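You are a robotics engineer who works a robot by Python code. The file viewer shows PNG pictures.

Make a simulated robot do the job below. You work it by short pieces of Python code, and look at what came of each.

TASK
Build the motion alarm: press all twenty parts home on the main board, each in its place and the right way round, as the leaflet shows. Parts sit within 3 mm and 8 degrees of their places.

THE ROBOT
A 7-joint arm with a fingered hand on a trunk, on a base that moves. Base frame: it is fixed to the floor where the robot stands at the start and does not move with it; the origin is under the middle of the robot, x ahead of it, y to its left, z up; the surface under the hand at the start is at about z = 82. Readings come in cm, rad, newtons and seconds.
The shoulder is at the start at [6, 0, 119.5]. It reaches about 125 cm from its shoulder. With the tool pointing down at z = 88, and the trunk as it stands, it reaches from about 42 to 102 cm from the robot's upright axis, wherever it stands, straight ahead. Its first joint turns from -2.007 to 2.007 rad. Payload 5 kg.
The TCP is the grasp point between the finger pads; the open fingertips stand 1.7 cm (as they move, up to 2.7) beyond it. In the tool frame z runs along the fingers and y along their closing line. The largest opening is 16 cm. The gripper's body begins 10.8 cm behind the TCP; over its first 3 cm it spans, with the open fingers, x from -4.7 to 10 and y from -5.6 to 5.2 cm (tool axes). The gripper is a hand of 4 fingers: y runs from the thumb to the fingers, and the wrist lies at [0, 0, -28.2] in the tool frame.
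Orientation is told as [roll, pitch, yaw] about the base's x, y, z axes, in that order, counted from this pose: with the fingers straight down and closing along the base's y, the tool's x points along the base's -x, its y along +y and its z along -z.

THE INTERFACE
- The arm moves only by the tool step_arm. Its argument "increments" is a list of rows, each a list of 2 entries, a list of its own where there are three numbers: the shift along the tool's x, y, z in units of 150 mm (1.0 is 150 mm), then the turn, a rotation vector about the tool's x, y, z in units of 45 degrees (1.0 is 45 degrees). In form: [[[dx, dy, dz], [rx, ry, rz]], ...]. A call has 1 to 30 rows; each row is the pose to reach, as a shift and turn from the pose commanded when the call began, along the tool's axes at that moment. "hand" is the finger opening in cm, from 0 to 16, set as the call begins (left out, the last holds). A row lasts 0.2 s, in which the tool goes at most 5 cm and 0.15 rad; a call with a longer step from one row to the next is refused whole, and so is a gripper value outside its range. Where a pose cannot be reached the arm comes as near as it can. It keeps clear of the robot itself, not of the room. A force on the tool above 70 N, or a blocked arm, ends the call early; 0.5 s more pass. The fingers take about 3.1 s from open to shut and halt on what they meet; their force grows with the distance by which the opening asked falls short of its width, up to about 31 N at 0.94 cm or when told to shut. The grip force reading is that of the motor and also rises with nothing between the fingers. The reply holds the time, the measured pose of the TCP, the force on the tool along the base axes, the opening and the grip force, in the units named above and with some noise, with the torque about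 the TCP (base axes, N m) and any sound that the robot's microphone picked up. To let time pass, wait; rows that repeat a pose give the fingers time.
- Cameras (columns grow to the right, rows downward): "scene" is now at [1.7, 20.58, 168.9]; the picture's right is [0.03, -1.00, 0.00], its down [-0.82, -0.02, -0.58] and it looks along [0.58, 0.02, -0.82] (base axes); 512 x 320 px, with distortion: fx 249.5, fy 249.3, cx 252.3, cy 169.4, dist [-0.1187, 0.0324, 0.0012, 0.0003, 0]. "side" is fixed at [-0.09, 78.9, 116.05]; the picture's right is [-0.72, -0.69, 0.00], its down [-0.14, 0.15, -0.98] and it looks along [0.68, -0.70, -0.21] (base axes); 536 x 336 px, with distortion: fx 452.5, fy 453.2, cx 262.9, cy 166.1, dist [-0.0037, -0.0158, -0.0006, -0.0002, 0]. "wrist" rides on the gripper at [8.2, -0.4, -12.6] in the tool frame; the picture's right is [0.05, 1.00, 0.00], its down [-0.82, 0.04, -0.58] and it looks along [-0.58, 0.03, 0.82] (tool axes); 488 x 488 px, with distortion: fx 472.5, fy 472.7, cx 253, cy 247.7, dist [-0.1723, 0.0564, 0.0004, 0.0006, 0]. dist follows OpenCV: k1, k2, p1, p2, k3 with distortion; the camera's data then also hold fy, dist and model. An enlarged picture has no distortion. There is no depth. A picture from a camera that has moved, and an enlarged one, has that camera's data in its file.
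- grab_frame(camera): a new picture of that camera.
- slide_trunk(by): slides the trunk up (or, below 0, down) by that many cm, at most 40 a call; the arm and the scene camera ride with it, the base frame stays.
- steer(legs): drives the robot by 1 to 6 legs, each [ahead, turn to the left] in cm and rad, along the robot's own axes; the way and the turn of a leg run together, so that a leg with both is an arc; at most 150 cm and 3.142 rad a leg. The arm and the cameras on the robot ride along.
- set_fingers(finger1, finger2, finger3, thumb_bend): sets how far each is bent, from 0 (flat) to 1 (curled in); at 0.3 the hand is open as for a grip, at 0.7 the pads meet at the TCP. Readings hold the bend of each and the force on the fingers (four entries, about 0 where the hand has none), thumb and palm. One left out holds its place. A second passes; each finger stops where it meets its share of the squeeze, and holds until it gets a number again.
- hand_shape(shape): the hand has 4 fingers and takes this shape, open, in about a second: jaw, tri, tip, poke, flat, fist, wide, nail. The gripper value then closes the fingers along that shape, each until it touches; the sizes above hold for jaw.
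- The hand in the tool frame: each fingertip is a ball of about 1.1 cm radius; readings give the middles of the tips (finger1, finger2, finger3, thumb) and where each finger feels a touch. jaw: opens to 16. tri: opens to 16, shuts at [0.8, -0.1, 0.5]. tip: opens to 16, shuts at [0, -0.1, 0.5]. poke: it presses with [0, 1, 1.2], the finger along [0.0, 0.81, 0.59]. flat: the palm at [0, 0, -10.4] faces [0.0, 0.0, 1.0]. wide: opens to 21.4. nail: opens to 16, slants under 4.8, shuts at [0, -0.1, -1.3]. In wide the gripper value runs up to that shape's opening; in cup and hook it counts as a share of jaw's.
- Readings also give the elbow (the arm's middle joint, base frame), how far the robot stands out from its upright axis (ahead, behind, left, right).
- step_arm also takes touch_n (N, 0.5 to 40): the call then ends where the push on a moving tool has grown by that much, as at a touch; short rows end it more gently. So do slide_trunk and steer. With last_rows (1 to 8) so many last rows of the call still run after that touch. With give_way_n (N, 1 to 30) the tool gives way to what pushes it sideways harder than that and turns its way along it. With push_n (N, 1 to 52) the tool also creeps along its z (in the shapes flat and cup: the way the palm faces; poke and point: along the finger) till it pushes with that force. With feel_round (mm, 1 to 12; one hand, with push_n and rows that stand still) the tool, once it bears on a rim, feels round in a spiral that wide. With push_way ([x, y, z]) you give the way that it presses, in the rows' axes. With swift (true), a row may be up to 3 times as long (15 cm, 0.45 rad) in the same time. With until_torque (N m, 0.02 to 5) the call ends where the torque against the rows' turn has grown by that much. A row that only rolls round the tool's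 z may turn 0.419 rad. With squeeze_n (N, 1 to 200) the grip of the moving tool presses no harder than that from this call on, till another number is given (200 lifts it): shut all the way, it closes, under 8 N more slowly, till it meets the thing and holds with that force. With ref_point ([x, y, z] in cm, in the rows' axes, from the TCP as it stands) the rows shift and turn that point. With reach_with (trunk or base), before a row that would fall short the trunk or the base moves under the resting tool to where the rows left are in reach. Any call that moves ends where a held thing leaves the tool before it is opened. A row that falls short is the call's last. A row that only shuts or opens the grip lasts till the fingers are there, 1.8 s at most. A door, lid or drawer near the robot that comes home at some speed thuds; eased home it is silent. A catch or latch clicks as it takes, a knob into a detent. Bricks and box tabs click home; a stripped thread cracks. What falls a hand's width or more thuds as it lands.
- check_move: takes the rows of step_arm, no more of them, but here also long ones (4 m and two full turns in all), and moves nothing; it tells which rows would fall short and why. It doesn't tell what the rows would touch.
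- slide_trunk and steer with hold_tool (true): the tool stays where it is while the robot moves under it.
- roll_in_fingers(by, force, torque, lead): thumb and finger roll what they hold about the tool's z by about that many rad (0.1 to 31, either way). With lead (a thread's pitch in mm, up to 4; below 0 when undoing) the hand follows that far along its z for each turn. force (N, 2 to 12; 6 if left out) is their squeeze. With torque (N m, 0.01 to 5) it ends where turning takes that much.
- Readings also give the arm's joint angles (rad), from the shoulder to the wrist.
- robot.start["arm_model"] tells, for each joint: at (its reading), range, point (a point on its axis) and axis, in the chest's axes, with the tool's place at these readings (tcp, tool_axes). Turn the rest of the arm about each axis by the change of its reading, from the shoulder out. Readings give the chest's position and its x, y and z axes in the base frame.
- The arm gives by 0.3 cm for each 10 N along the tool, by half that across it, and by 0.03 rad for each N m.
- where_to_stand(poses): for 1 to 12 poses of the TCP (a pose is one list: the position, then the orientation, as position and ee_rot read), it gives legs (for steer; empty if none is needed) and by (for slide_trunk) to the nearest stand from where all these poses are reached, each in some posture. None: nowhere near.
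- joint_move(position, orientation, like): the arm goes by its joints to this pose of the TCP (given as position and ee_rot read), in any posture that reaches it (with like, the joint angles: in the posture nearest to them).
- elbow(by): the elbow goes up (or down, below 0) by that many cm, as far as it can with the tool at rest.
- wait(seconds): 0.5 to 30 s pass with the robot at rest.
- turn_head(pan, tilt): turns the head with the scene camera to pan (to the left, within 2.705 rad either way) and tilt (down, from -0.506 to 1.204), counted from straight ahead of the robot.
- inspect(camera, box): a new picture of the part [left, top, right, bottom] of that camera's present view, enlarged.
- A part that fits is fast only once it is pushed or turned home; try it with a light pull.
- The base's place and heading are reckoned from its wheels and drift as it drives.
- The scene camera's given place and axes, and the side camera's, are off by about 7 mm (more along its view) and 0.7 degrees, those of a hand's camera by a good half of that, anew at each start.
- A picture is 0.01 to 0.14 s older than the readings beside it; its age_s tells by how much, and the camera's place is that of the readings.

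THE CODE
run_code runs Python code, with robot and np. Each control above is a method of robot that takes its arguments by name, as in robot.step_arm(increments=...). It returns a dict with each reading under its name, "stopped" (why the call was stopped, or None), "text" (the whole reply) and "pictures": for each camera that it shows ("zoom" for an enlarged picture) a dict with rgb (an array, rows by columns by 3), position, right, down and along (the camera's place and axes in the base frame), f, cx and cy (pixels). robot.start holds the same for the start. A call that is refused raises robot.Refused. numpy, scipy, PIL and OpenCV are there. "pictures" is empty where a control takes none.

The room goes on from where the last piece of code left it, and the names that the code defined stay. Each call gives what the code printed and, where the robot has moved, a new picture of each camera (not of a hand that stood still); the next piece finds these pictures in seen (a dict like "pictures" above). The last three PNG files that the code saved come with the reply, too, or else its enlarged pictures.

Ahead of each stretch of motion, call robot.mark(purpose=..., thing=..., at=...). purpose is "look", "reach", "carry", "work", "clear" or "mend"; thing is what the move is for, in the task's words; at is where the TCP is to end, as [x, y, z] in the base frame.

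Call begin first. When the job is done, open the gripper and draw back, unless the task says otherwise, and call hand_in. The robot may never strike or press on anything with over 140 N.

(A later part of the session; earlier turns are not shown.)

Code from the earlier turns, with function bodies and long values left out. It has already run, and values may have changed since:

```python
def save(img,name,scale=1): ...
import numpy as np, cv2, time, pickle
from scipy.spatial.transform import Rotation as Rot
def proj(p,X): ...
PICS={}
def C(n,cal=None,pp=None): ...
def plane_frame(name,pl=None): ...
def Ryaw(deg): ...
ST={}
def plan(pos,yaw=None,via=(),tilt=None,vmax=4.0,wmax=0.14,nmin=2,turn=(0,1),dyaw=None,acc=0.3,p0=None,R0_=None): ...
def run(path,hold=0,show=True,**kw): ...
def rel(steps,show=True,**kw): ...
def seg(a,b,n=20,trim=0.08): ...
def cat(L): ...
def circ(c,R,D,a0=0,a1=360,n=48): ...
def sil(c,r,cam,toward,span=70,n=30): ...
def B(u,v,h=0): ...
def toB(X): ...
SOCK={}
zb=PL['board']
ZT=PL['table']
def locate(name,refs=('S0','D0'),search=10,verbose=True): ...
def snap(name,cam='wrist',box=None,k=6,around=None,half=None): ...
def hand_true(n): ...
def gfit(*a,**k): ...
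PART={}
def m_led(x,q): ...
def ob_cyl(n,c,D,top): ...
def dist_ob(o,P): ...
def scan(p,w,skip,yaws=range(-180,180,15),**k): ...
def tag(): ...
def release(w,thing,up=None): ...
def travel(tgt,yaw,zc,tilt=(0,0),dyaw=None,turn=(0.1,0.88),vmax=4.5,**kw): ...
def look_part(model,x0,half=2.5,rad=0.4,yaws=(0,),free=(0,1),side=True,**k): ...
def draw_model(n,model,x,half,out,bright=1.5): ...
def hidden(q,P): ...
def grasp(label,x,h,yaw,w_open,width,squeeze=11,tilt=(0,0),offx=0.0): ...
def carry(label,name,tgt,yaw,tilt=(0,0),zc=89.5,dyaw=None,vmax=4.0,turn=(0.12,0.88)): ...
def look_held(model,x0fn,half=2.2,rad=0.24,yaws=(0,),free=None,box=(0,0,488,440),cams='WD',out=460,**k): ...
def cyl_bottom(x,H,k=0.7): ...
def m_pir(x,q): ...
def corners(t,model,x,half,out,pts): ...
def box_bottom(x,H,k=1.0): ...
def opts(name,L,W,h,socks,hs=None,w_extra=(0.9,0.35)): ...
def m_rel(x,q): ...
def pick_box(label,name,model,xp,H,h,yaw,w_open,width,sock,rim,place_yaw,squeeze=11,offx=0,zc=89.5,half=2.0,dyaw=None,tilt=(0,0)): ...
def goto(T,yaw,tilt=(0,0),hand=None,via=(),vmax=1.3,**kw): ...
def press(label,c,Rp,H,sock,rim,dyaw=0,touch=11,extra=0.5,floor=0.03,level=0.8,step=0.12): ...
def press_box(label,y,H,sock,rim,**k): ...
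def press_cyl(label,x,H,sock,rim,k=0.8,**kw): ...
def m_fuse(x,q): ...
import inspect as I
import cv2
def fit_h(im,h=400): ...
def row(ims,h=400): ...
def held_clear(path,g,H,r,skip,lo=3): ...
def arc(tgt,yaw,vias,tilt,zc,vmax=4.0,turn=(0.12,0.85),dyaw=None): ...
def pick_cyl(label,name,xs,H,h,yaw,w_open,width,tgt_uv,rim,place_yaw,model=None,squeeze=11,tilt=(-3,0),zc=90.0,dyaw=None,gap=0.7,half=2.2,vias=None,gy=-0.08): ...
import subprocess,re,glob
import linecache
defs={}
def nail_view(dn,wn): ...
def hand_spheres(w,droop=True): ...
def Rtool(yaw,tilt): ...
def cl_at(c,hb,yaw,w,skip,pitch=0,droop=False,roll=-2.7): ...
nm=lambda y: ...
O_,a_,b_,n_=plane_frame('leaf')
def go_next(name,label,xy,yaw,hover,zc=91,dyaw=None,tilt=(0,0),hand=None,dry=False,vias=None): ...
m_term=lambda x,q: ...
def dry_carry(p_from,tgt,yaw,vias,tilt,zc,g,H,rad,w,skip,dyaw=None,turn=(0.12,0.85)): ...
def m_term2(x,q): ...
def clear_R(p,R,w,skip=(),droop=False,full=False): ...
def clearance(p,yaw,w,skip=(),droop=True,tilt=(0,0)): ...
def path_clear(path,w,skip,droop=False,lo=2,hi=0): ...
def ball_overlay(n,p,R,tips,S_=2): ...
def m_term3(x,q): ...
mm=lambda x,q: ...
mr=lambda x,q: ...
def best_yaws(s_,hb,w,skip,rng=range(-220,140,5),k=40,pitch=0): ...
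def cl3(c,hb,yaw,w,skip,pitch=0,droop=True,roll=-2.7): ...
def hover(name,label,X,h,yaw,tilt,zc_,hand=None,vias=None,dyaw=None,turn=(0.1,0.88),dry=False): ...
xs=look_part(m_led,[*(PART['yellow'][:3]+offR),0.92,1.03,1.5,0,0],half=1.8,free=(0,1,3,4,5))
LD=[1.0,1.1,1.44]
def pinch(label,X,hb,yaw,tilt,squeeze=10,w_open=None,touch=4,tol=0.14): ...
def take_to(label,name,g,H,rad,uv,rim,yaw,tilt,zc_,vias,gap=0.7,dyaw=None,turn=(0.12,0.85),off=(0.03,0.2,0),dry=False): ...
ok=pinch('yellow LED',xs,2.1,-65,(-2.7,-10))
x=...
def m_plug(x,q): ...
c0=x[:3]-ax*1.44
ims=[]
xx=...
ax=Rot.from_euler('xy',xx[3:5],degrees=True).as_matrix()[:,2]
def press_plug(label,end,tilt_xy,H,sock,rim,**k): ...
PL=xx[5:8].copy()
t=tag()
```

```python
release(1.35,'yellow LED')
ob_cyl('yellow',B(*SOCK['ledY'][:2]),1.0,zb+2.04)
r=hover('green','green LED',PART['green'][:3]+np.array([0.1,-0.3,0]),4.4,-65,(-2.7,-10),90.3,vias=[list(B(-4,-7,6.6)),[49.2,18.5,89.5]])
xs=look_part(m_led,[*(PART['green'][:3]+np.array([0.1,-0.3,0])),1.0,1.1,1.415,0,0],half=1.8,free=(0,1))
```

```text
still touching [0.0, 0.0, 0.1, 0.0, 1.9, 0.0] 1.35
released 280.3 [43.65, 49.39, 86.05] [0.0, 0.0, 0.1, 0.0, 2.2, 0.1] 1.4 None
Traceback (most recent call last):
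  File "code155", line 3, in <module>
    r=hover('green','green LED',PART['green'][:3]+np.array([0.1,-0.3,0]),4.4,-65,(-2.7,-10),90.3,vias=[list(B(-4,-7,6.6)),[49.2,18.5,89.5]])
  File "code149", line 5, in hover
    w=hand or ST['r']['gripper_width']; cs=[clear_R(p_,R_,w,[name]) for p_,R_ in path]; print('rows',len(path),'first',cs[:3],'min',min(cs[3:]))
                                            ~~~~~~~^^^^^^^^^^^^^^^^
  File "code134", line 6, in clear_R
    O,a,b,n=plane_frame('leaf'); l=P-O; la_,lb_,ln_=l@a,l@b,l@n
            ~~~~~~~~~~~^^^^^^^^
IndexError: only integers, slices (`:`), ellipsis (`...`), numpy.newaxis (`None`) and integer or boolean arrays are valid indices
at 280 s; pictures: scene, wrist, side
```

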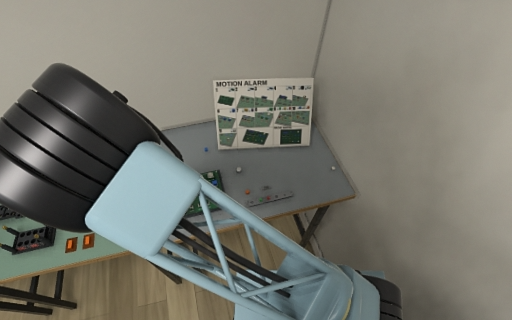

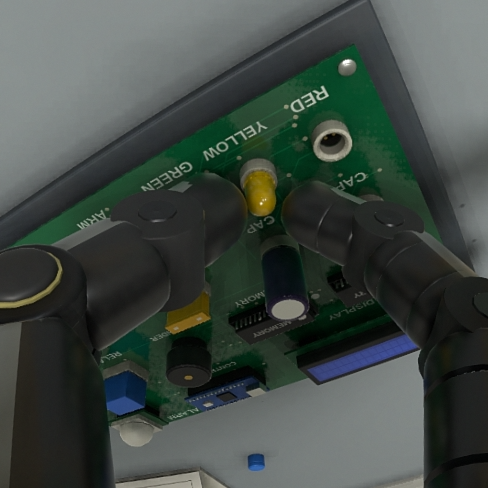

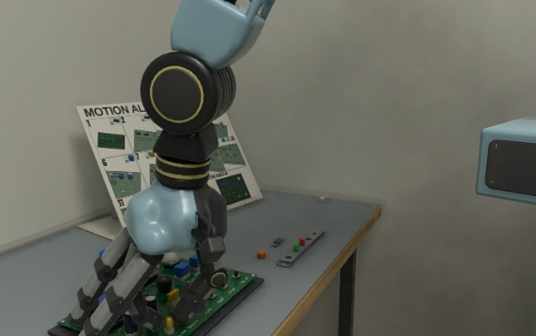

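```python
PLUG=np.array(PL).copy()
print(defs['plane_frame']); print(defs['locate']); 
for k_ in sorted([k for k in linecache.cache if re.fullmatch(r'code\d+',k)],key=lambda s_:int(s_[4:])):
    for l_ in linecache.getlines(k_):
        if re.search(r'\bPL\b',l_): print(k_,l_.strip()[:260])
print(ST['r']['touch'])
```

```text
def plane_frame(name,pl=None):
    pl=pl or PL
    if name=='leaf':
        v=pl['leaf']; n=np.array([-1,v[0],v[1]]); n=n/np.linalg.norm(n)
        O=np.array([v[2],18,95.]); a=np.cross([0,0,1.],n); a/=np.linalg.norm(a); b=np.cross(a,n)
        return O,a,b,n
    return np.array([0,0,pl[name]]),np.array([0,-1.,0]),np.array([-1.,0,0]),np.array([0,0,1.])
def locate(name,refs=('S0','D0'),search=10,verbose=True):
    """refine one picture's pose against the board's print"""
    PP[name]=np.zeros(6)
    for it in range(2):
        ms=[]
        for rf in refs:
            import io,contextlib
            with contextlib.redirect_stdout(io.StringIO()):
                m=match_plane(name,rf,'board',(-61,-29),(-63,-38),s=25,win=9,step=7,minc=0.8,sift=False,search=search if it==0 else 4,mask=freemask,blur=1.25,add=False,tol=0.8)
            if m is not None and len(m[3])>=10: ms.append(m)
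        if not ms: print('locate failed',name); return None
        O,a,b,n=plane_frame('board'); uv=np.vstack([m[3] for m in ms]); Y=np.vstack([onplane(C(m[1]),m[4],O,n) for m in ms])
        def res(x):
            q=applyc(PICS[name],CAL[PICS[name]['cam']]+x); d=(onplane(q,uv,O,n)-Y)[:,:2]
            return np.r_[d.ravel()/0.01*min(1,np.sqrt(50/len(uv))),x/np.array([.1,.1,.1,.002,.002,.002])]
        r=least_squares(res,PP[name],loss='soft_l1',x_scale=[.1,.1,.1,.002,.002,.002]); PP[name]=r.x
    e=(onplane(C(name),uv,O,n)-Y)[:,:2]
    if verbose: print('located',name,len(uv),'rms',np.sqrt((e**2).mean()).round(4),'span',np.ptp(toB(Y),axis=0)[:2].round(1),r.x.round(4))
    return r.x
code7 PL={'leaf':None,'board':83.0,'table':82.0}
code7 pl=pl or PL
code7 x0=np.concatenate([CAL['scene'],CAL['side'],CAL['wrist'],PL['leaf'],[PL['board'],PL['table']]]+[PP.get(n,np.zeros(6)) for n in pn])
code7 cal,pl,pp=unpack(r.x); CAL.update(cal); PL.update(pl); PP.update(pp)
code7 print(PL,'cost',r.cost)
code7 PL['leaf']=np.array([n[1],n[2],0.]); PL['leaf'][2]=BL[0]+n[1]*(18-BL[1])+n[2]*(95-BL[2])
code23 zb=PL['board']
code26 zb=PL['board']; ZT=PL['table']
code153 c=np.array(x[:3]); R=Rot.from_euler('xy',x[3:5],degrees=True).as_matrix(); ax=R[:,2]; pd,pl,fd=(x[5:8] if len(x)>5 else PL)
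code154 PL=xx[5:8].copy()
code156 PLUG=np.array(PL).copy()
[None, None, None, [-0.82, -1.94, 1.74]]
at 280 s; pictures: none, as the robot has not moved
```

```python
PL={'leaf':np.array([n_[1]/-n_[0],n_[2]/-n_[0],O_[0]]),'board':zb,'table':ZT}; print(plane_frame('leaf'),zb,ZT)
src=defs['m_plug'] if 'm_plug' in defs else I.getsource(m_plug); exec(src.replace('else PL)','else PLUG)'))
assert abs(plane_frame('leaf')[3][2]-0.49965)<1e-3
r=hover('green','green LED',PART['green'][:3]+np.array([0.1,-0.3,0]),4.4,-65,(-2.7,-10),90.3,vias=[list(B(-4,-7,6.6)),[49.2,18.5,89.5]])
xs=look_part(m_led,[*(PART['green'][:3]+np.array([0.1,-0.3,0])),1.0,1.1,1.415,0,0],half=1.8,free=(0,1))
```

```text
(array([84.24066413, 18.        , 95.        ]), array([ 0.09520752, -0.99545745,  0.        ]), array([-0.49738404, -0.04757079, -0.86622523]), array([-0.86229035, -0.08247115,  0.49965374])) 83.68656442448396 82.09217578639108
rows 12 first [(0.19, 'yellow/f'), (1.57, 'yellow/f'), (2.96, 'yellow/f')] min (2.13, 'red/t')
t 283.3 p [49.81, 16.9, 86.72] rpy [  2.86  -9.68 -65.26] F [0.8, 0.8, -0.9] T [0.0, 0.02, 0.06] w 1.46 g 0.0 ff [0.0, 0.0, 0.1, 0.0, 0.0, 0.1] tips [-0.02, 1.75, 0.54] [-0.04, -2.01, 0.4] stop None {"joints allow a turn about the tool's z of": [4.189, -4.189]}
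fit [49.791 16.878 84.404  1.     1.1    1.415  0.     0.   ] inliers [0.96]
in tool [ 0.38 -0.14  2.28] vs map [0.02 0.06 0.  ]
at 283 s; pictures: scene, wrist, side, a.png
```

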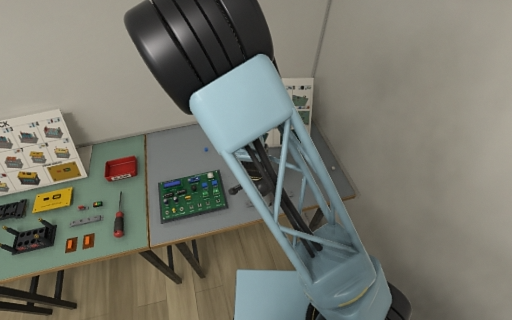

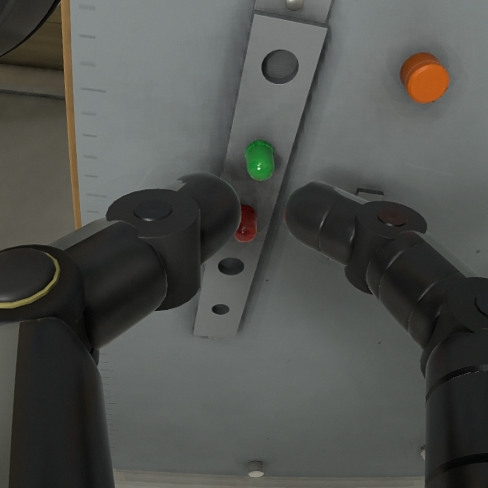

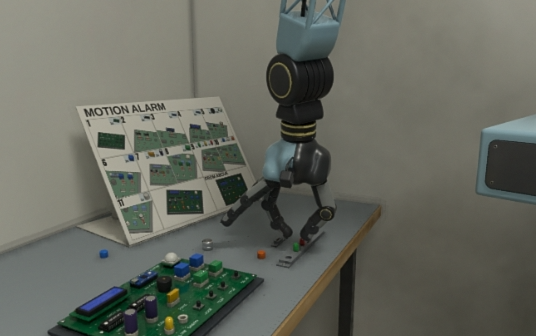

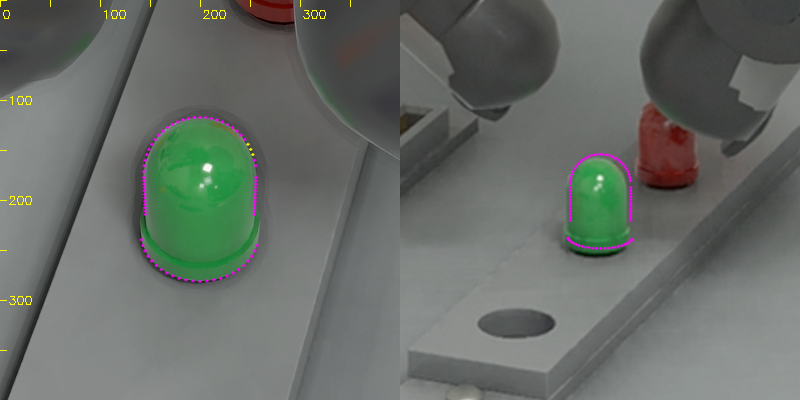

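```python
def resect(name,items):
    """items: (model,x_true,shift0); the camera's offset from rays to known things"""
    cam=C(name)['position']; A=[];b=[]; ims=[]
    for model,xt,sh in items:
        x0=np.array(xt,float); x0[:3]+=sh
        x=gfit([name],model,x0,rad=0.3,yaws=(0,),free=[0,1],show=ims,out=250,half=1.3)
        d=x[:3]-cam; d/=np.linalg.norm(d); Pm=np.eye(3)-np.outer(d,d); A.append(Pm); b.append(Pm@np.array(xt[:3]))
    ct=np.linalg.lstsq(np.vstack(A),np.hstack(b),rcond=None)[0]; print('cam true - read',(ct-cam).round(3),'res',np.abs(np.vstack(A)@ct-np.hstack(b)).max().round(3)); save(row(ims,250),'b.png'); return ct-cam
m_hole=lambda x,q: cat([circ(np.array(x[:3]),np.eye(3),x[3],0,360,40)])
t=tag(); snap('W'+t,box=[190,30,470,340]); sh=np.array([0.12,-0.24,0]); zr=82.872
e=resect('W'+t,[(m_hole,[*PART['cap1'][:2],zr,1.2],sh),(m_hole,[*PART['cap2'][:2],zr,1.2],sh),(m_hole,[*PART['yellow'][:2],zr,0.85],sh),(m_led,[*PART['green'][:3],1.0,1.1,1.415,0,0],sh)])
```

```text
fit [48.816 20.14  82.872  1.2  ] inliers [0.68]
fit [51.695 10.595 82.872  1.2  ] inliers [0.75]
fit [52.622  7.309 82.872  0.85 ] inliers [0.55]
fit [49.79  16.878 84.404  1.     1.1    1.415  0.     0.   ] inliers [0.95]
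cam true - read [-0.107  0.243  0.031] res 0.034
at 283 s; pictures: b.png
```

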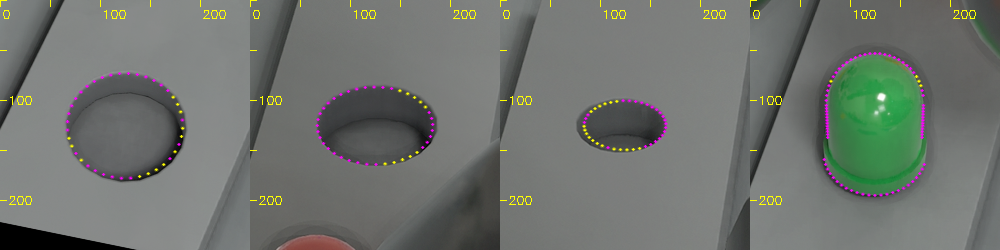

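```python
def fit_plug(g,half=1.4):
    t=tag(); snap('W'+t,box=[0,0,488,440]); snap('D'+t,'side',around=ST['p']-[0,0,1.5],half=3.5); locate('W'+t); pt,Rt=hand_true('W'+t); ims=[]
    c0=pt+Rt@g-[0,0,1.44]
    xx=gfit(['W'+t,'D'+t],m_plug,[*c0,0,0],axes=(0,1,2),rad=0.24,free=[0,1,2,3,4],show=ims,out=520,bright=1.8,half=half)
    ax=Rot.from_euler('xy',xx[3:5],degrees=True).as_matrix()[:,2]; end=xx[:3]-ax*PLUG[1]
    print('tag',t,'plug end',toB(end).round(3),'top in tool',((xx[:3]+ax*1.44-pt)@Rt).round(2),'tcp err',(pt-ST['p']).round(2)); save(row(ims,520),'a.png'); return end,xx[3:5]
X=xs[:3]+Ryaw(-65)[:,0]*0.08
ok=pinch('green LED',X,2.08,-65,(-2.7,-10))
if ok:
    g=(X-ST['p'])@ST['R']; print('g',g.round(2)); g[1]=-0.04; g[2]-=0.05
    r=take_to('green LED','green',g,2.0,0.55,SOCK['ledG'][:2],0.59,-25,(-2.7,-10),89.3,[B(6,-9,5.8),B(-3.8,-6.2,5.8)],off=(-0.05,0.24,0))
    if isinstance(r,dict) and not r['stopped']:
        end,tl=fit_plug(g); print(SOCK['ledG'])
```

```text
short by [ 0.06 -0.07 -0.03] in tool [-0.08  0.03  0.05] [0.0, 0.1, 0.0, 0.0, 0.0, 0.1] None
t 286.3 p [49.86, 17.02, 84.59] rpy [  2.81 -10.08 -65.32] F [2.6, 0.5, -0.2] T [0.01, -0.05, -0.03] w 0.65 g 10.1 ff [0.0, 9.1, 0.0, 0.0, 6.1, 0.0] tips [-0.06, 1.32, 0.62] [-0.04, -1.38, 0.35] stop None {'touch': [None, [0.17, 0.73, 1.0], None, [0.19, -0.43, 0.57]], "joints allow a turn about the tool's z of": [4.189, -4.189]}
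g [ 0.01 -0.13  0.18]
rows 12 held (0.45, 's_ledG', 11) hand ((0.57, 'cap1/f'), 11) first [[-0.0, 0.0, 0.6], [-0.2, 0.8, 2.3], [-1.0, 3.3, 3.9]]
t 289.8 p [44.33, 46.67, 87.02] rpy [  2.52  -9.97 -25.1 ] F [-0.8, 1.2, 0.0] T [0.05, 0.0, 0.01] w 0.62 g 10.2 ff [0.0, 8.1, 0.0, 0.0, 8.1, 0.0] tips [-0.04, 1.26, 0.57] [0.01, -1.55, 0.31] stop None {'touch': [None, [-0.01, 0.41, 0.74], None, [0.23, -0.49, 0.59]], "joints allow a turn about the tool's z of": [3.316, -3.84]}
located W78 594 rms 0.0076 span [22.2 16. ] [ 0.0739  0.047  -0.1475  0.0005  0.0014  0.0014]
fit [44.328 46.63  85.595 -3.891  3.248] inliers [0.71, 0.88]
tag 78 plug end [-3.739 -5.527  1.347] top in tool [-0.11 -0.01  0.15] tcp err [-0.04  0.12  0.13]
[-4.00006512 -5.36971742  0.59086564  1.25357788]
at 290 s; pictures: scene, wrist, side, a.png
```

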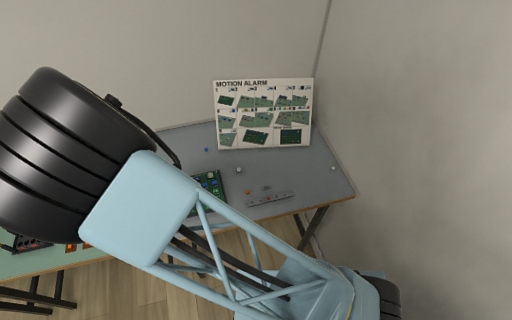

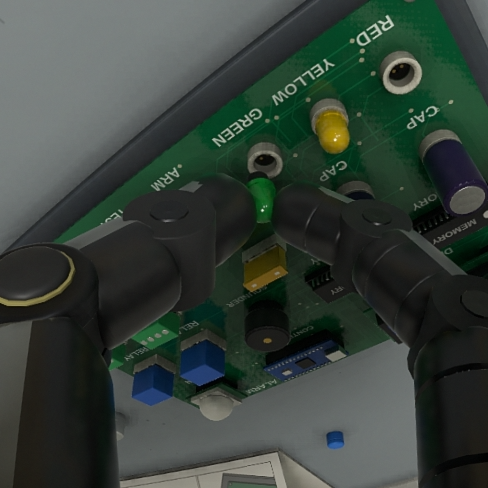

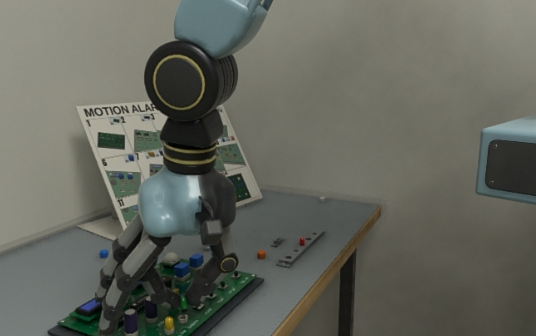

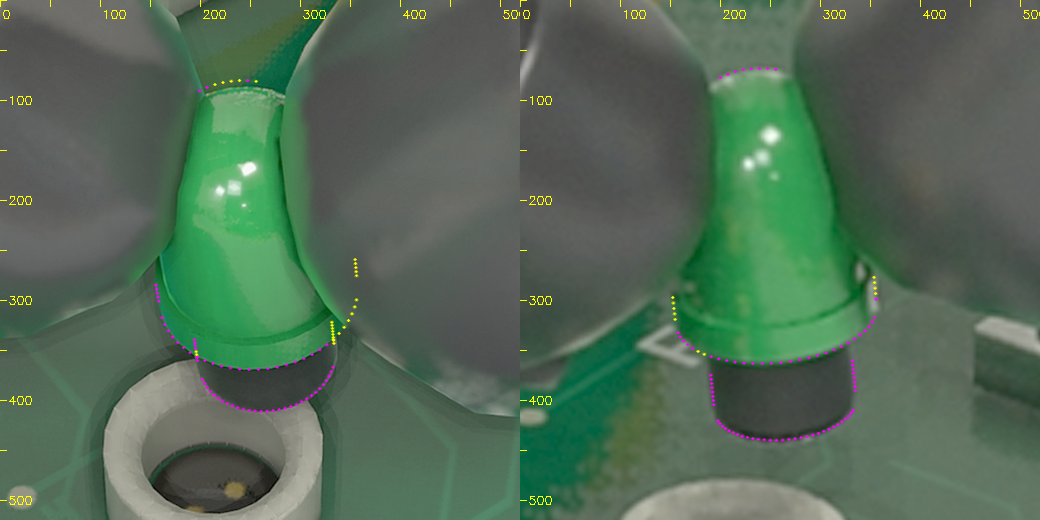

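```python
r=press_plug('green LED',end,(-3.5,1.2),2.0,SOCK['ledG'][:2],0.59,touch=11,extra=0.6)
t=tag(); snap('D'+t,'side',around=B(*SOCK['ledG'][:2],1.5),half=3.5); save(C('D'+t)['rgb'],'a.png')
```

```text
shift [0.07 0.3 ] level [ 2.8 -1. ] free 0.61 to seat 1.32
t 293.2 p [44.43, 46.87, 85.81] rpy [  5.67  -9.63 -25.67] F [-0.5, -1.6, 4.0] T [0.01, -0.01, 0.02] w 0.67 g 9.9 ff [0.0, 8.6, 0.0, 0.1, 10.1, 0.1] tips [-0.04, 1.26, 0.57] [0.01, -1.55, 0.31] stop stopped in row 14: the force on the tool changed by as much as was asked; the commanded pose now lies on the row's line, as far along as the tool got {'touch': [None, [0.04, 0.39, 0.74], None, [0.16, -0.61, 0.46]], "joints allow a turn about the tool's z of": [4.189, -3.84], 'heard': 'snap', 'stopped in row 14': "the force on the tool changed by as much as was asked; the commanded pose now lies on the row's line, as far along as the tool got"}
sank 1.21 heard snap
at 293 s; pictures: scene, wrist, side, a.png
```

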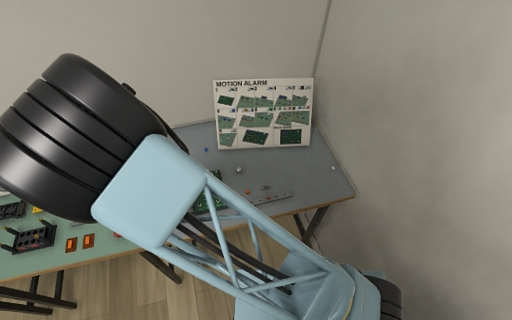

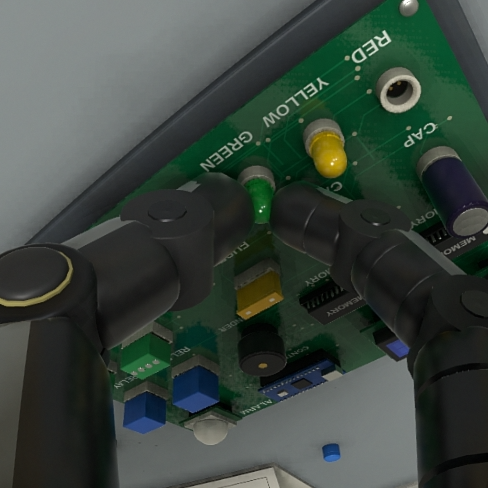

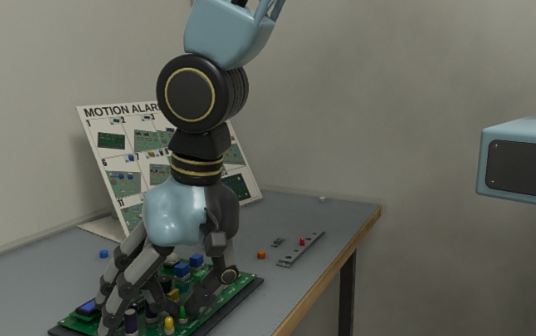

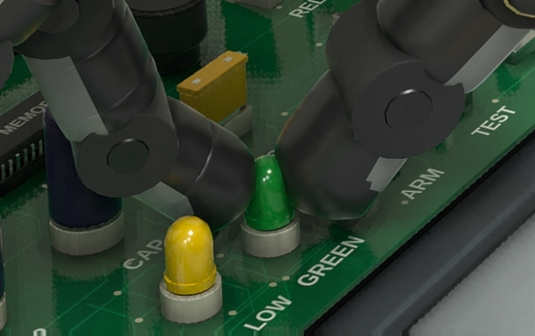

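```python
release(1.3,'green LED'); print(ST['r'].get('touch'))
ob_cyl('green',B(*SOCK['ledG'][:2]),1.0,zb+2.04)
XR=PART['red'][:3]+np.array([0.1,-0.27,0])
pa=hover('red','red LED',XR,4.4,-62,(-2.7,-6),90.0,vias=[list(B(-1,-7.5,6.3)),[50.2,15.5,89.5]],dry=True)
if min(clear_R(p_,R_,1.3,['red','green'])[0] for p_,R_ in pa)>0.05:
    r=hover('red','red LED',XR,4.4,-62,(-2.7,-6),90.0,vias=[list(B(-1,-7.5,6.3)),[50.2,15.5,89.5]])
    xs=look_part(m_led,[*XR,1.0,1.1,1.415,0,0],half=1.8,free=(0,1))
    t=tag(); snap('W'+t,box=[190,0,400,340]); sh=xs[:3]-PART['red'][:3]
    e=resect('W'+t,[(m_hole,[*PART['green'][:2],zr,0.88],sh),(m_hole,[*PART['cap2'][:2],zr,1.24],sh),(m_hole,[*PART['yellow'][:2],zr,0.88],sh),(m_led,[*PART['red'][:3],1.0,1.1,1.415,0,0],sh)])
```

```text
released 294.9 [44.43, 46.9, 85.79] [0.0, 0.0, 0.0, 0.0, 0.1, 0.0] 1.24 None
None
rows 12 first [(0.01, 'green/t'), (1.28, 'cap1/f'), (2.74, 'green/f')] min (2.24, 'rack/t')
rows 12 first [(0.01, 'green/t'), (1.28, 'cap1/f'), (2.74, 'green/f')] min (2.24, 'rack/t')
t 297.8 p [50.64, 13.83, 86.94] rpy [  2.46  -6.07 -62.05] F [0.3, -0.4, 0.6] T [-0.01, 0.02, 0.0] w 1.33 g 0.1 ff [0.0, 0.0, 0.0, 0.0, 0.0, 0.1] tips [0.0, 1.79, 0.55] [0.04, -1.91, 0.37] stop None {"joints allow a turn about the tool's z of": [4.363, -4.014]}
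fit [50.603 13.862 84.414  1.     1.1    1.415  0.     0.   ] inliers [0.86]
in tool [ 0.31 -0.13  2.5 ] vs map [-0.09  0.07  0.  ]
fit [49.698 16.927 82.872  0.88 ] inliers [0.7]
fit [51.562 10.633 82.872  1.24 ] inliers [0.38]
fit [52.558  7.407 82.872  0.88 ] inliers [0.62]
fit [50.596 13.87  84.414  1.     1.1    1.415  0.     0.   ] inliers [0.92]
cam true - read [-0.044  0.241  0.129] res 0.032
at 298 s; pictures: scene, wrist, side, a.png, b.png
```

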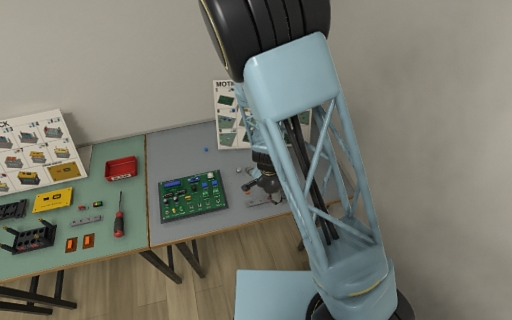

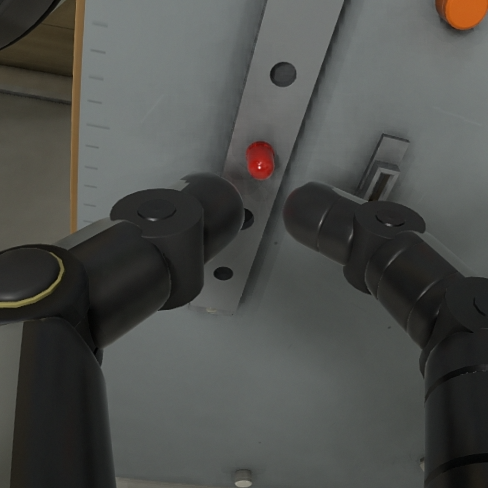

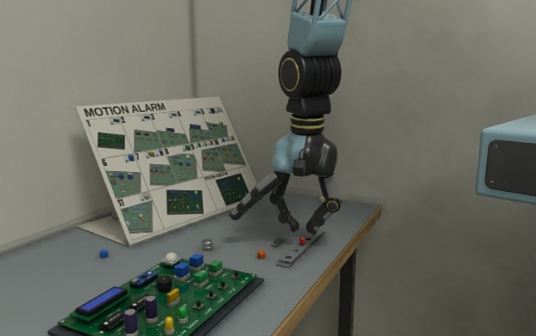

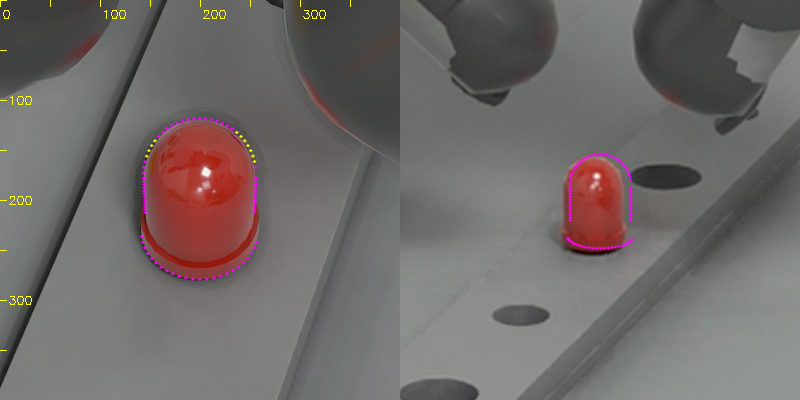

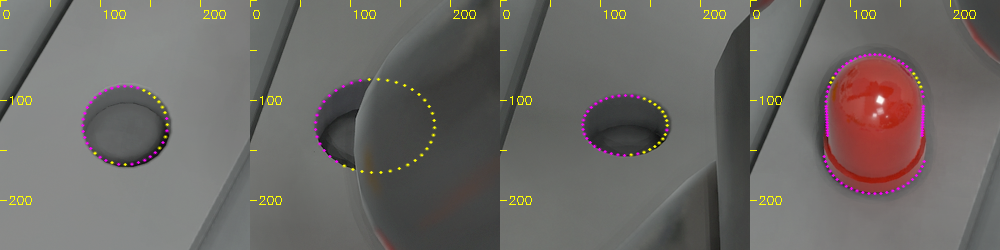

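```python
X=np.array([50.62,13.84,84.35])+Ryaw(-62)[:,0]*0.06
ok=pinch('red LED',X,2.04,-62,(-2.7,-6),w_open=1.7)
if ok:
    g=(X-ST['p'])@ST['R']; print('g',g.round(2)); g[1]=-0.04
    r=take_to('red LED','red',g,2.0,0.55,SOCK['ledR'][:2],0.59,-38,(-2.7,-6),89.5,[B(3,-10,6.3),B(-9.8,-7.0,6.6)],off=(-0.05,0.2,0))
    if isinstance(r,dict) and not r['stopped']:
        end,tl=fit_plug(g); print(SOCK['ledR'])
```

```text
short by [ 0.05 -0.05 -0.14] in tool [-0.06  0.01  0.15] [0.0, 0.0, 0.0, 0.0, 0.1, 0.0] None
t 300.1 p [50.66, 13.86, 84.66] rpy [  2.69  -5.73 -61.99] F [-0.8, 0.8, 0.5] T [-0.02, 0.0, 0.0] w 0.47 g 5.6 ff [0.1, 1.3, 0.0, 0.0, 1.6, 0.1] tips [-0.05, 1.48, 0.74] [0.04, -1.4, 0.4] stop None {'touch': [None, [0.02, 0.67, 0.87], None, [0.23, -0.42, 0.77]], "joints allow a turn about the tool's z of": [4.363, -4.189]}
at 300 s; pictures: scene, wrist, side
```

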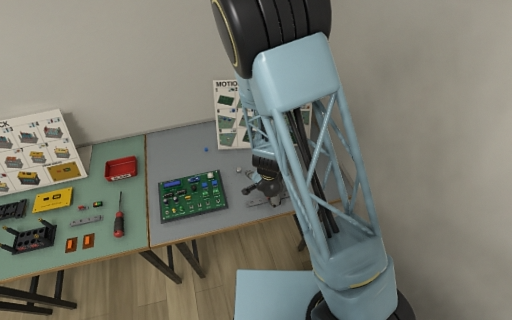

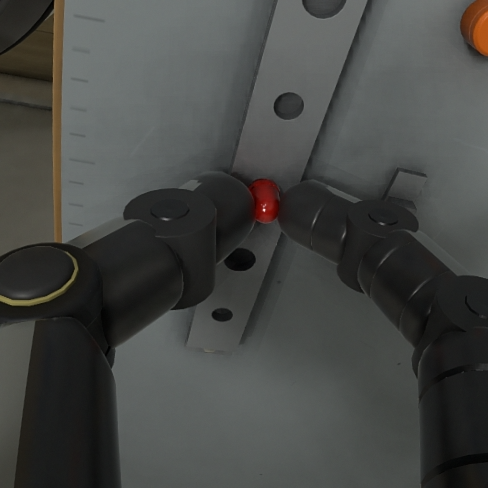

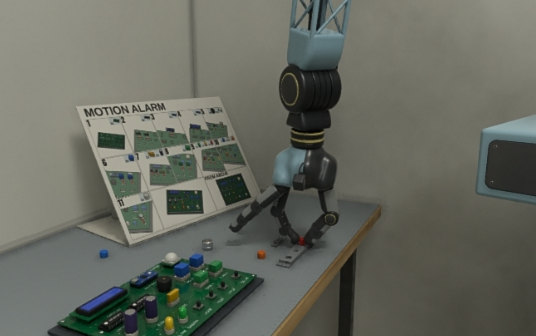

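```python
r=rel([[0,0,0]])
if min(r['finger forces'][1],r['finger forces'][4])>5:
    g=(X-ST['p'])@ST['R']; print('g',g.round(2)); g[1]=-0.04
    r=take_to('red LED','red',g,2.0,0.55,SOCK['ledR'][:2],0.59,-38,(-2.7,-6),89.5,[B(3,-10,6.3),B(-9.8,-7.0,6.6)],off=(-0.05,0.2,0))
    if isinstance(r,dict) and not r['stopped']:
        end,tl=fit_plug(g); print(SOCK['ledR'])
```

```text
t 300.8 p [50.71, 13.89, 84.63] rpy [  2.81  -5.79 -62.05] F [2.2, 1.9, 0.5] T [0.03, -0.06, -0.02] w 0.68 g 9.4 ff [0.0, 8.8, 0.0, 0.0, 6.4, 0.0] tips [-0.03, 1.47, 0.62] [0.05, -1.36, 0.38] stop None {'mean force': [1.42, 0.7, 0.38], 'touch': [None, [0.32, 0.91, 1.24], None, [0.0, -0.64, 0.89]], "joints allow a turn about the tool's z of": [4.363, -4.189]}
g [ 0.09 -0.12  0.27]
rows 15 held (0.45, 's_ledR', 14) hand ((0.56, 'yellow/t'), 14) first [[-0.0, 0.0, 0.5], [-0.2, 0.6, 1.9], [-0.9, 2.5, 3.4]]
t 304.3 p [43.04, 52.04, 87.17] rpy [  2.69  -6.02 -38.39] F [0.1, -0.8, 0.7] T [-0.01, -0.01, 0.03] w 0.65 g 9.5 ff [0.0, 7.9, 0.0, 0.0, 7.9, 0.0] tips [-0.06, 1.26, 0.62] [-0.02, -1.34, 0.43] stop None {'touch': [None, [0.05, 0.62, 0.7], None, [0.05, -0.36, 0.59]], "joints allow a turn about the tool's z of": [3.142, -4.014]}
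located W82 497 rms 0.0089 span [23.1 16.2] [ 0.118  -0.1454 -0.039  -0.0003  0.0011 -0.0001]
fit [43.081 52.172 85.55  -3.784  3.69 ] inliers [0.53, 0.66]
tag 82 plug end [-9.407 -5.117  1.302] top in tool [-0.09  0.12  0.14] tcp err [-0.03  0.19 -0.06]
[-9.62782403 -5.38523304  0.58895475  1.27691403]
at 304 s; pictures: scene, wrist, side, a.png
```

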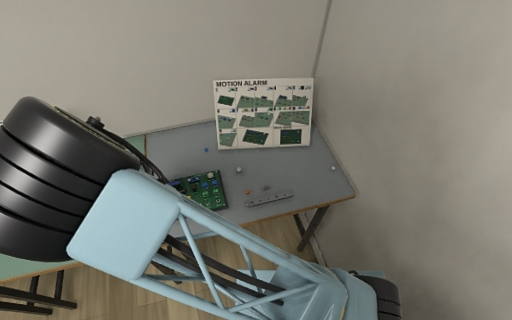

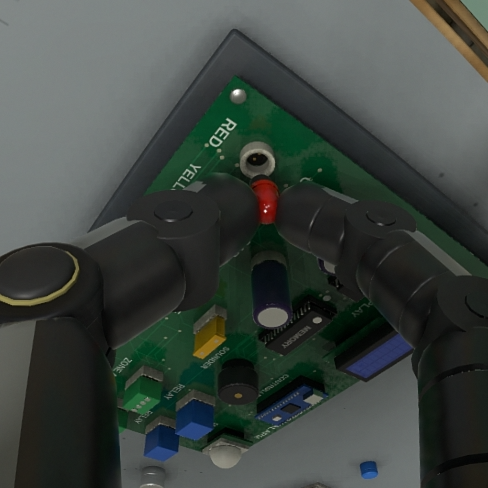

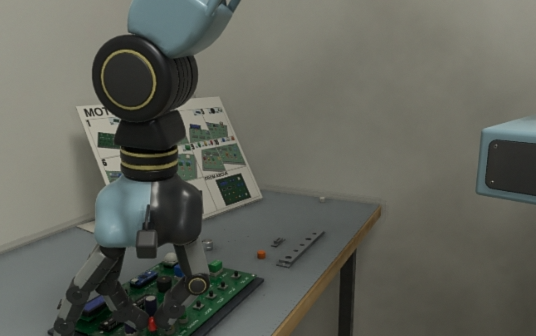

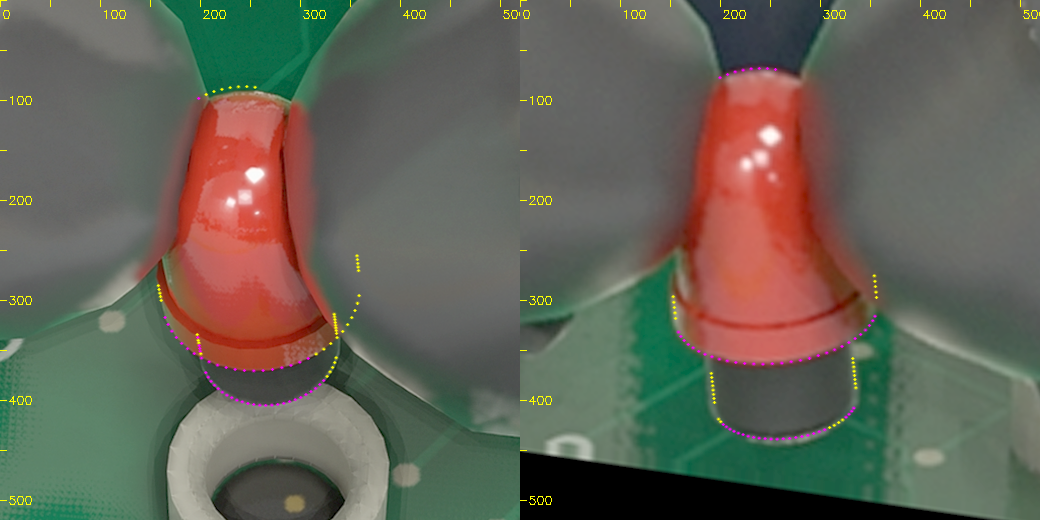

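```python
pt,Rt=hand_true('W82'); ims=[]
def m_plug2(x,q):
    c=np.array(x[:3]); R=Rot.from_euler('xy',x[3:5],degrees=True).as_matrix(); ax=R[:,2]; pd,pl,fd=PLUG
    d=q['position']-c; h=d-ax*(d@ax); h/=np.linalg.norm(h); s=np.cross(ax,h); Rq=np.stack([h,s,ax],1)
    o=[circ(c,Rq,fd,-65,65,30),circ(c-ax*pl,Rq,pd,-70,70,30)]
    for sg in (1,-1): o.append(seg(c+sg*s*pd/2-ax*(pl-0.25),c+sg*s*pd/2-ax*(pl-0.03),8))
    o.append(sil(c+ax*(1.40-0.5),0.5,q,ax,12,8))
    return cat(o)
for tl0,fr in (((0,0),[0,1,2]),((-2,1),[0,1,2]),((0,0),[0,1,2,3,4])):
    c0=end+[0,0,0.56]; im_=[]
    xx=gfit(['W82','D82'],m_plug2,[*c0,*tl0],axes=(0,1,2),rad=0.16,free=fr,show=im_,out=400,bright=1.8,half=1.2); ims+=im_
    ax=Rot.from_euler('xy',xx[3:5],degrees=True).as_matrix()[:,2]; print('plug end',toB(xx[:3]-ax*PLUG[1]).round(3),'dome centre in tool',((xx[:3]+ax*0.92-pt)@Rt).round(2))
save(np.concatenate([row(ims[0::2],400),row(ims[1::2],400)],0),'a.png')
```

```text
fit [43.077 52.185 85.568  0.     0.   ] inliers [0.5, 0.77]
plug end [-9.445 -5.072  1.318] dome centre in tool [-0.01 -0.02  0.63]
fit [43.088 52.183 85.563 -2.     1.   ] inliers [0.56, 0.83]
plug end [-9.425 -5.078  1.314] dome centre in tool [-0.01  0.02  0.63]
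fit [43.078 52.174 85.555 -3.671  3.777] inliers [0.7, 0.61]
plug end [-9.411 -5.121  1.308] dome centre in tool [-0.03  0.05  0.65]
at 304 s; pictures: a.png
```

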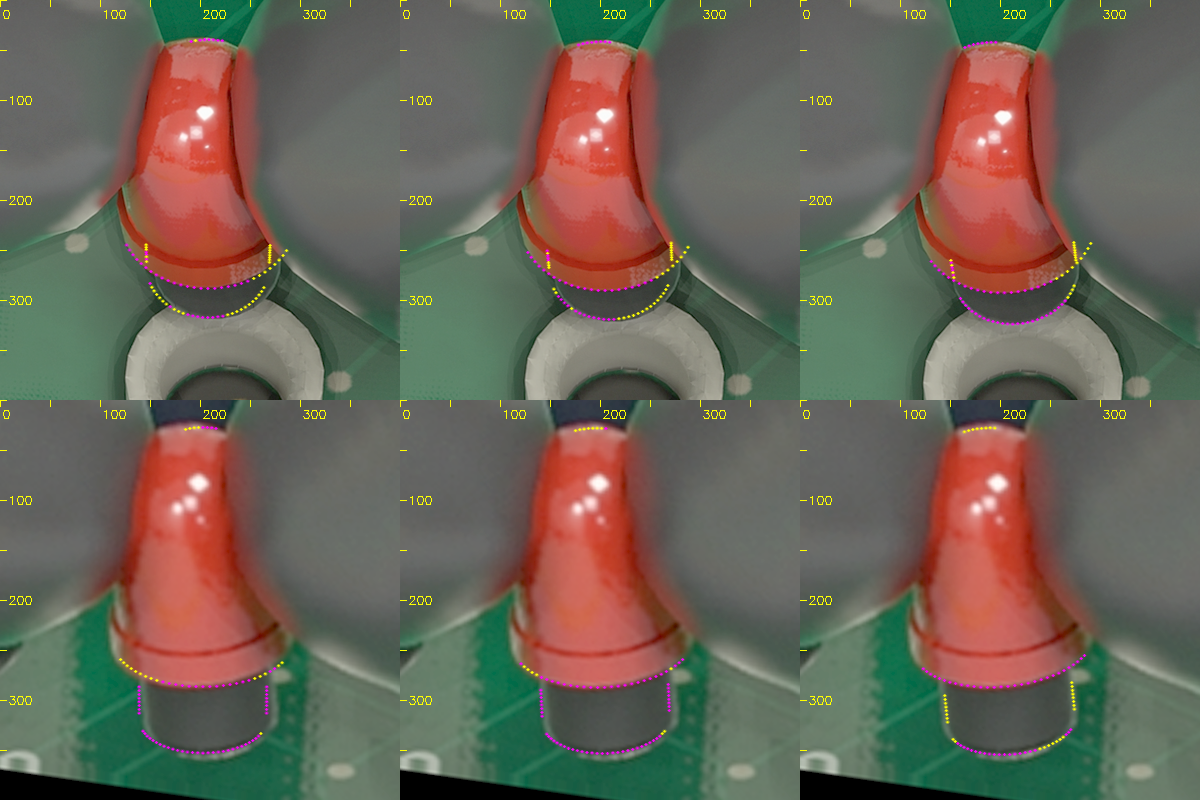

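```python
r=press_plug('red LED',B(-9.425,-5.11,1.31),(-2.5,2),2.0,SOCK['ledR'][:2],0.59,touch=11,extra=0.6)
t=tag(); snap('D'+t,'side',around=B(*SOCK['ledR'][:2],1.5),half=3.5); save(C('D'+t)['rgb'],'a.png')
```

```text
shift [-0.32  0.11] level [ 2.  -1.6] free 0.57 to seat 1.28
t 307.4 p [42.58, 52.11, 85.71] rpy [  5.39  -6.3  -38.79] F [1.8, -1.4, 10.8] T [-0.03, 0.02, 0.01] w 0.7 g 10.4 ff [0.1, 11.8, 0.1, 0.0, 12.2, 0.0] tips [-0.02, 1.28, 0.44] [0.07, -1.26, 0.32] stop None {'touch': [None, [-0.02, 0.64, 0.62], None, [0.09, -0.44, 0.54]], "joints allow a turn about the tool's z of": [3.316, -4.014], 'heard': 'snap'}
sank 1.46 heard snap
at 307 s; pictures: scene, wrist, side, a.png
```

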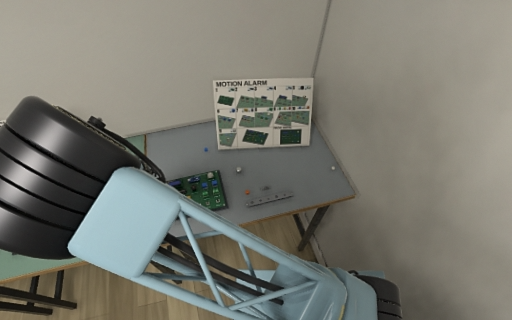

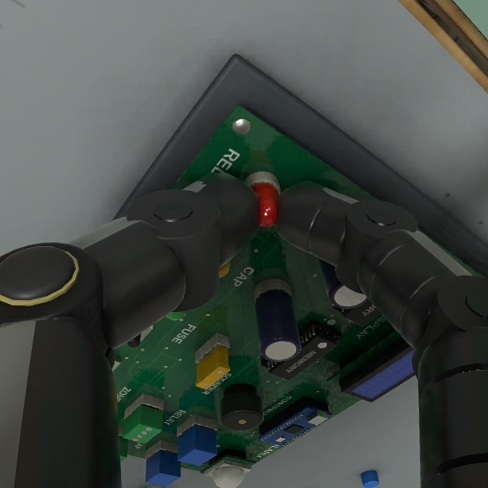

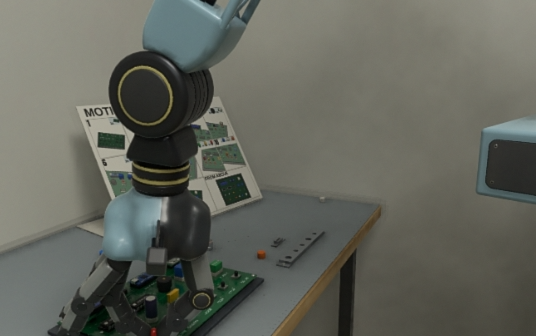

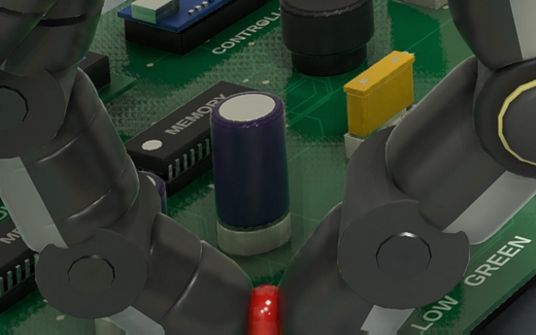

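```python
release(1.35,'red LED'); print(ST['r'].get('touch'))
ob_cyl('red',B(*SOCK['ledR'][:2]),1.0,zb+2.04)
def nail_spheres(w,droop=True):
    yf=w/2+1.05; yt=-(w/2+1.25)
    S=[]
    for sx in (-0.35,0.35): S+=[(sx,yf-0.55,-0.1,0.15,'f'),(sx,yf+0.2,-0.08,0.15,'f'),(sx,yt+0.75,-0.1,0.15,'t'),(sx,yt,-0.08,0.15,'t')]
    def cap(a,b,ra,rb,n,tg_,x=0):
        for f in np.linspace(0,1,n): S.append((x,a[0]+(b[0]-a[0])*f,a[1]+(b[1]-a[1])*f,ra+(rb-ra)*f,tg_))
    cap((yf,-1.15),(yf+2.55,-1.95),1.1,1.12,6,'f'); cap((yf+2.55,-1.95),(yf+4.4,-5.4),1.12,1.25,4,'f'); cap((yf+4.4,-5.4),(yf+1.5,-11),1.25,1.4,4,'f')
    cap((yt,-1.4),(yt-2.25,-2.5),1.3,1.33,5,'t'); cap((yt-2.25,-2.5),(yt-4.6,-6.0),1.33,1.5,5,'t'); cap((yt-4.6,-6.0),(yt-2,-11),1.5,1.7,4,'t')
    tips=[(12.45,-1.45),(11.2,-0.5)]+([(10.3,0.05),(9.5,0.45)] if droop else [])
    for sx in (3,-3):
        for y_,z_ in tips: S.append((sx,y_,z_,1.12,'s'))
        S+=[(sx,9.3,-1.9 if droop else -3,1.1,'s'),(sx,7.7,-5.2,1.2,'s')]
    S+=[(8.7,-0.5,-13,2.3,'cam'),(0,0,-15,5.7,'body'),(0,0,-28,7.0,'wrist')]
    return S
def profile_view(dn,pt,Rt,S,w):
    qd=C(dn); S_=60; ys_=np.arange(8,-8,-1/S_); zs_=np.arange(-7,2,1/S_); Yg,Zg=np.meshgrid(ys_,zs_)
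    uv=proj(qd,pt+np.stack([0*Yg,Yg,Zg],-1)@Rt.T).astype(np.float32)
    im=np.clip(cv2.remap(qd['rgb'],uv[...,0],uv[...,1],cv2.INTER_CUBIC)*2.0,0,255).astype(np.uint8)
    for s_ in S(w):
        if s_[4] in 'ft': cv2.circle(im,(int((8-s_[1])*S_),int((s_[2]+7)*S_)),int(s_[3]*S_),(255,255,0),1)
    for yy in range(-7,8):
        for zz in range(-6,2): cv2.circle(im,(int((8-yy)*S_),int((zz+7)*S_)),2 if (yy or zz) else 5,(255,0,255),-1)
    return im
e9=np.array([-0.15,0.35,0])
save(profile_view('D9',PICS['W9']['tcp']+e9,PICS['W9']['Rt'],nail_spheres,1.75),'a.png')
save(profile_view('D10',PICS['W10']['tcp']+e9,PICS['W10']['Rt'],nail_spheres,1.75),'b.png')
```

```text
still touching [0.0, 0.3, 0.0, 0.0, 2.9, 0.0] 1.07
released 309.0 [42.49, 52.18, 85.54] [0.0, 0.2, 0.1, 0.0, 2.3, 0.0] 1.33 None
[None, None, None, [0.75, -1.87, 1.78]]
at 309 s; pictures: scene, wrist, side, a.png, b.png
```

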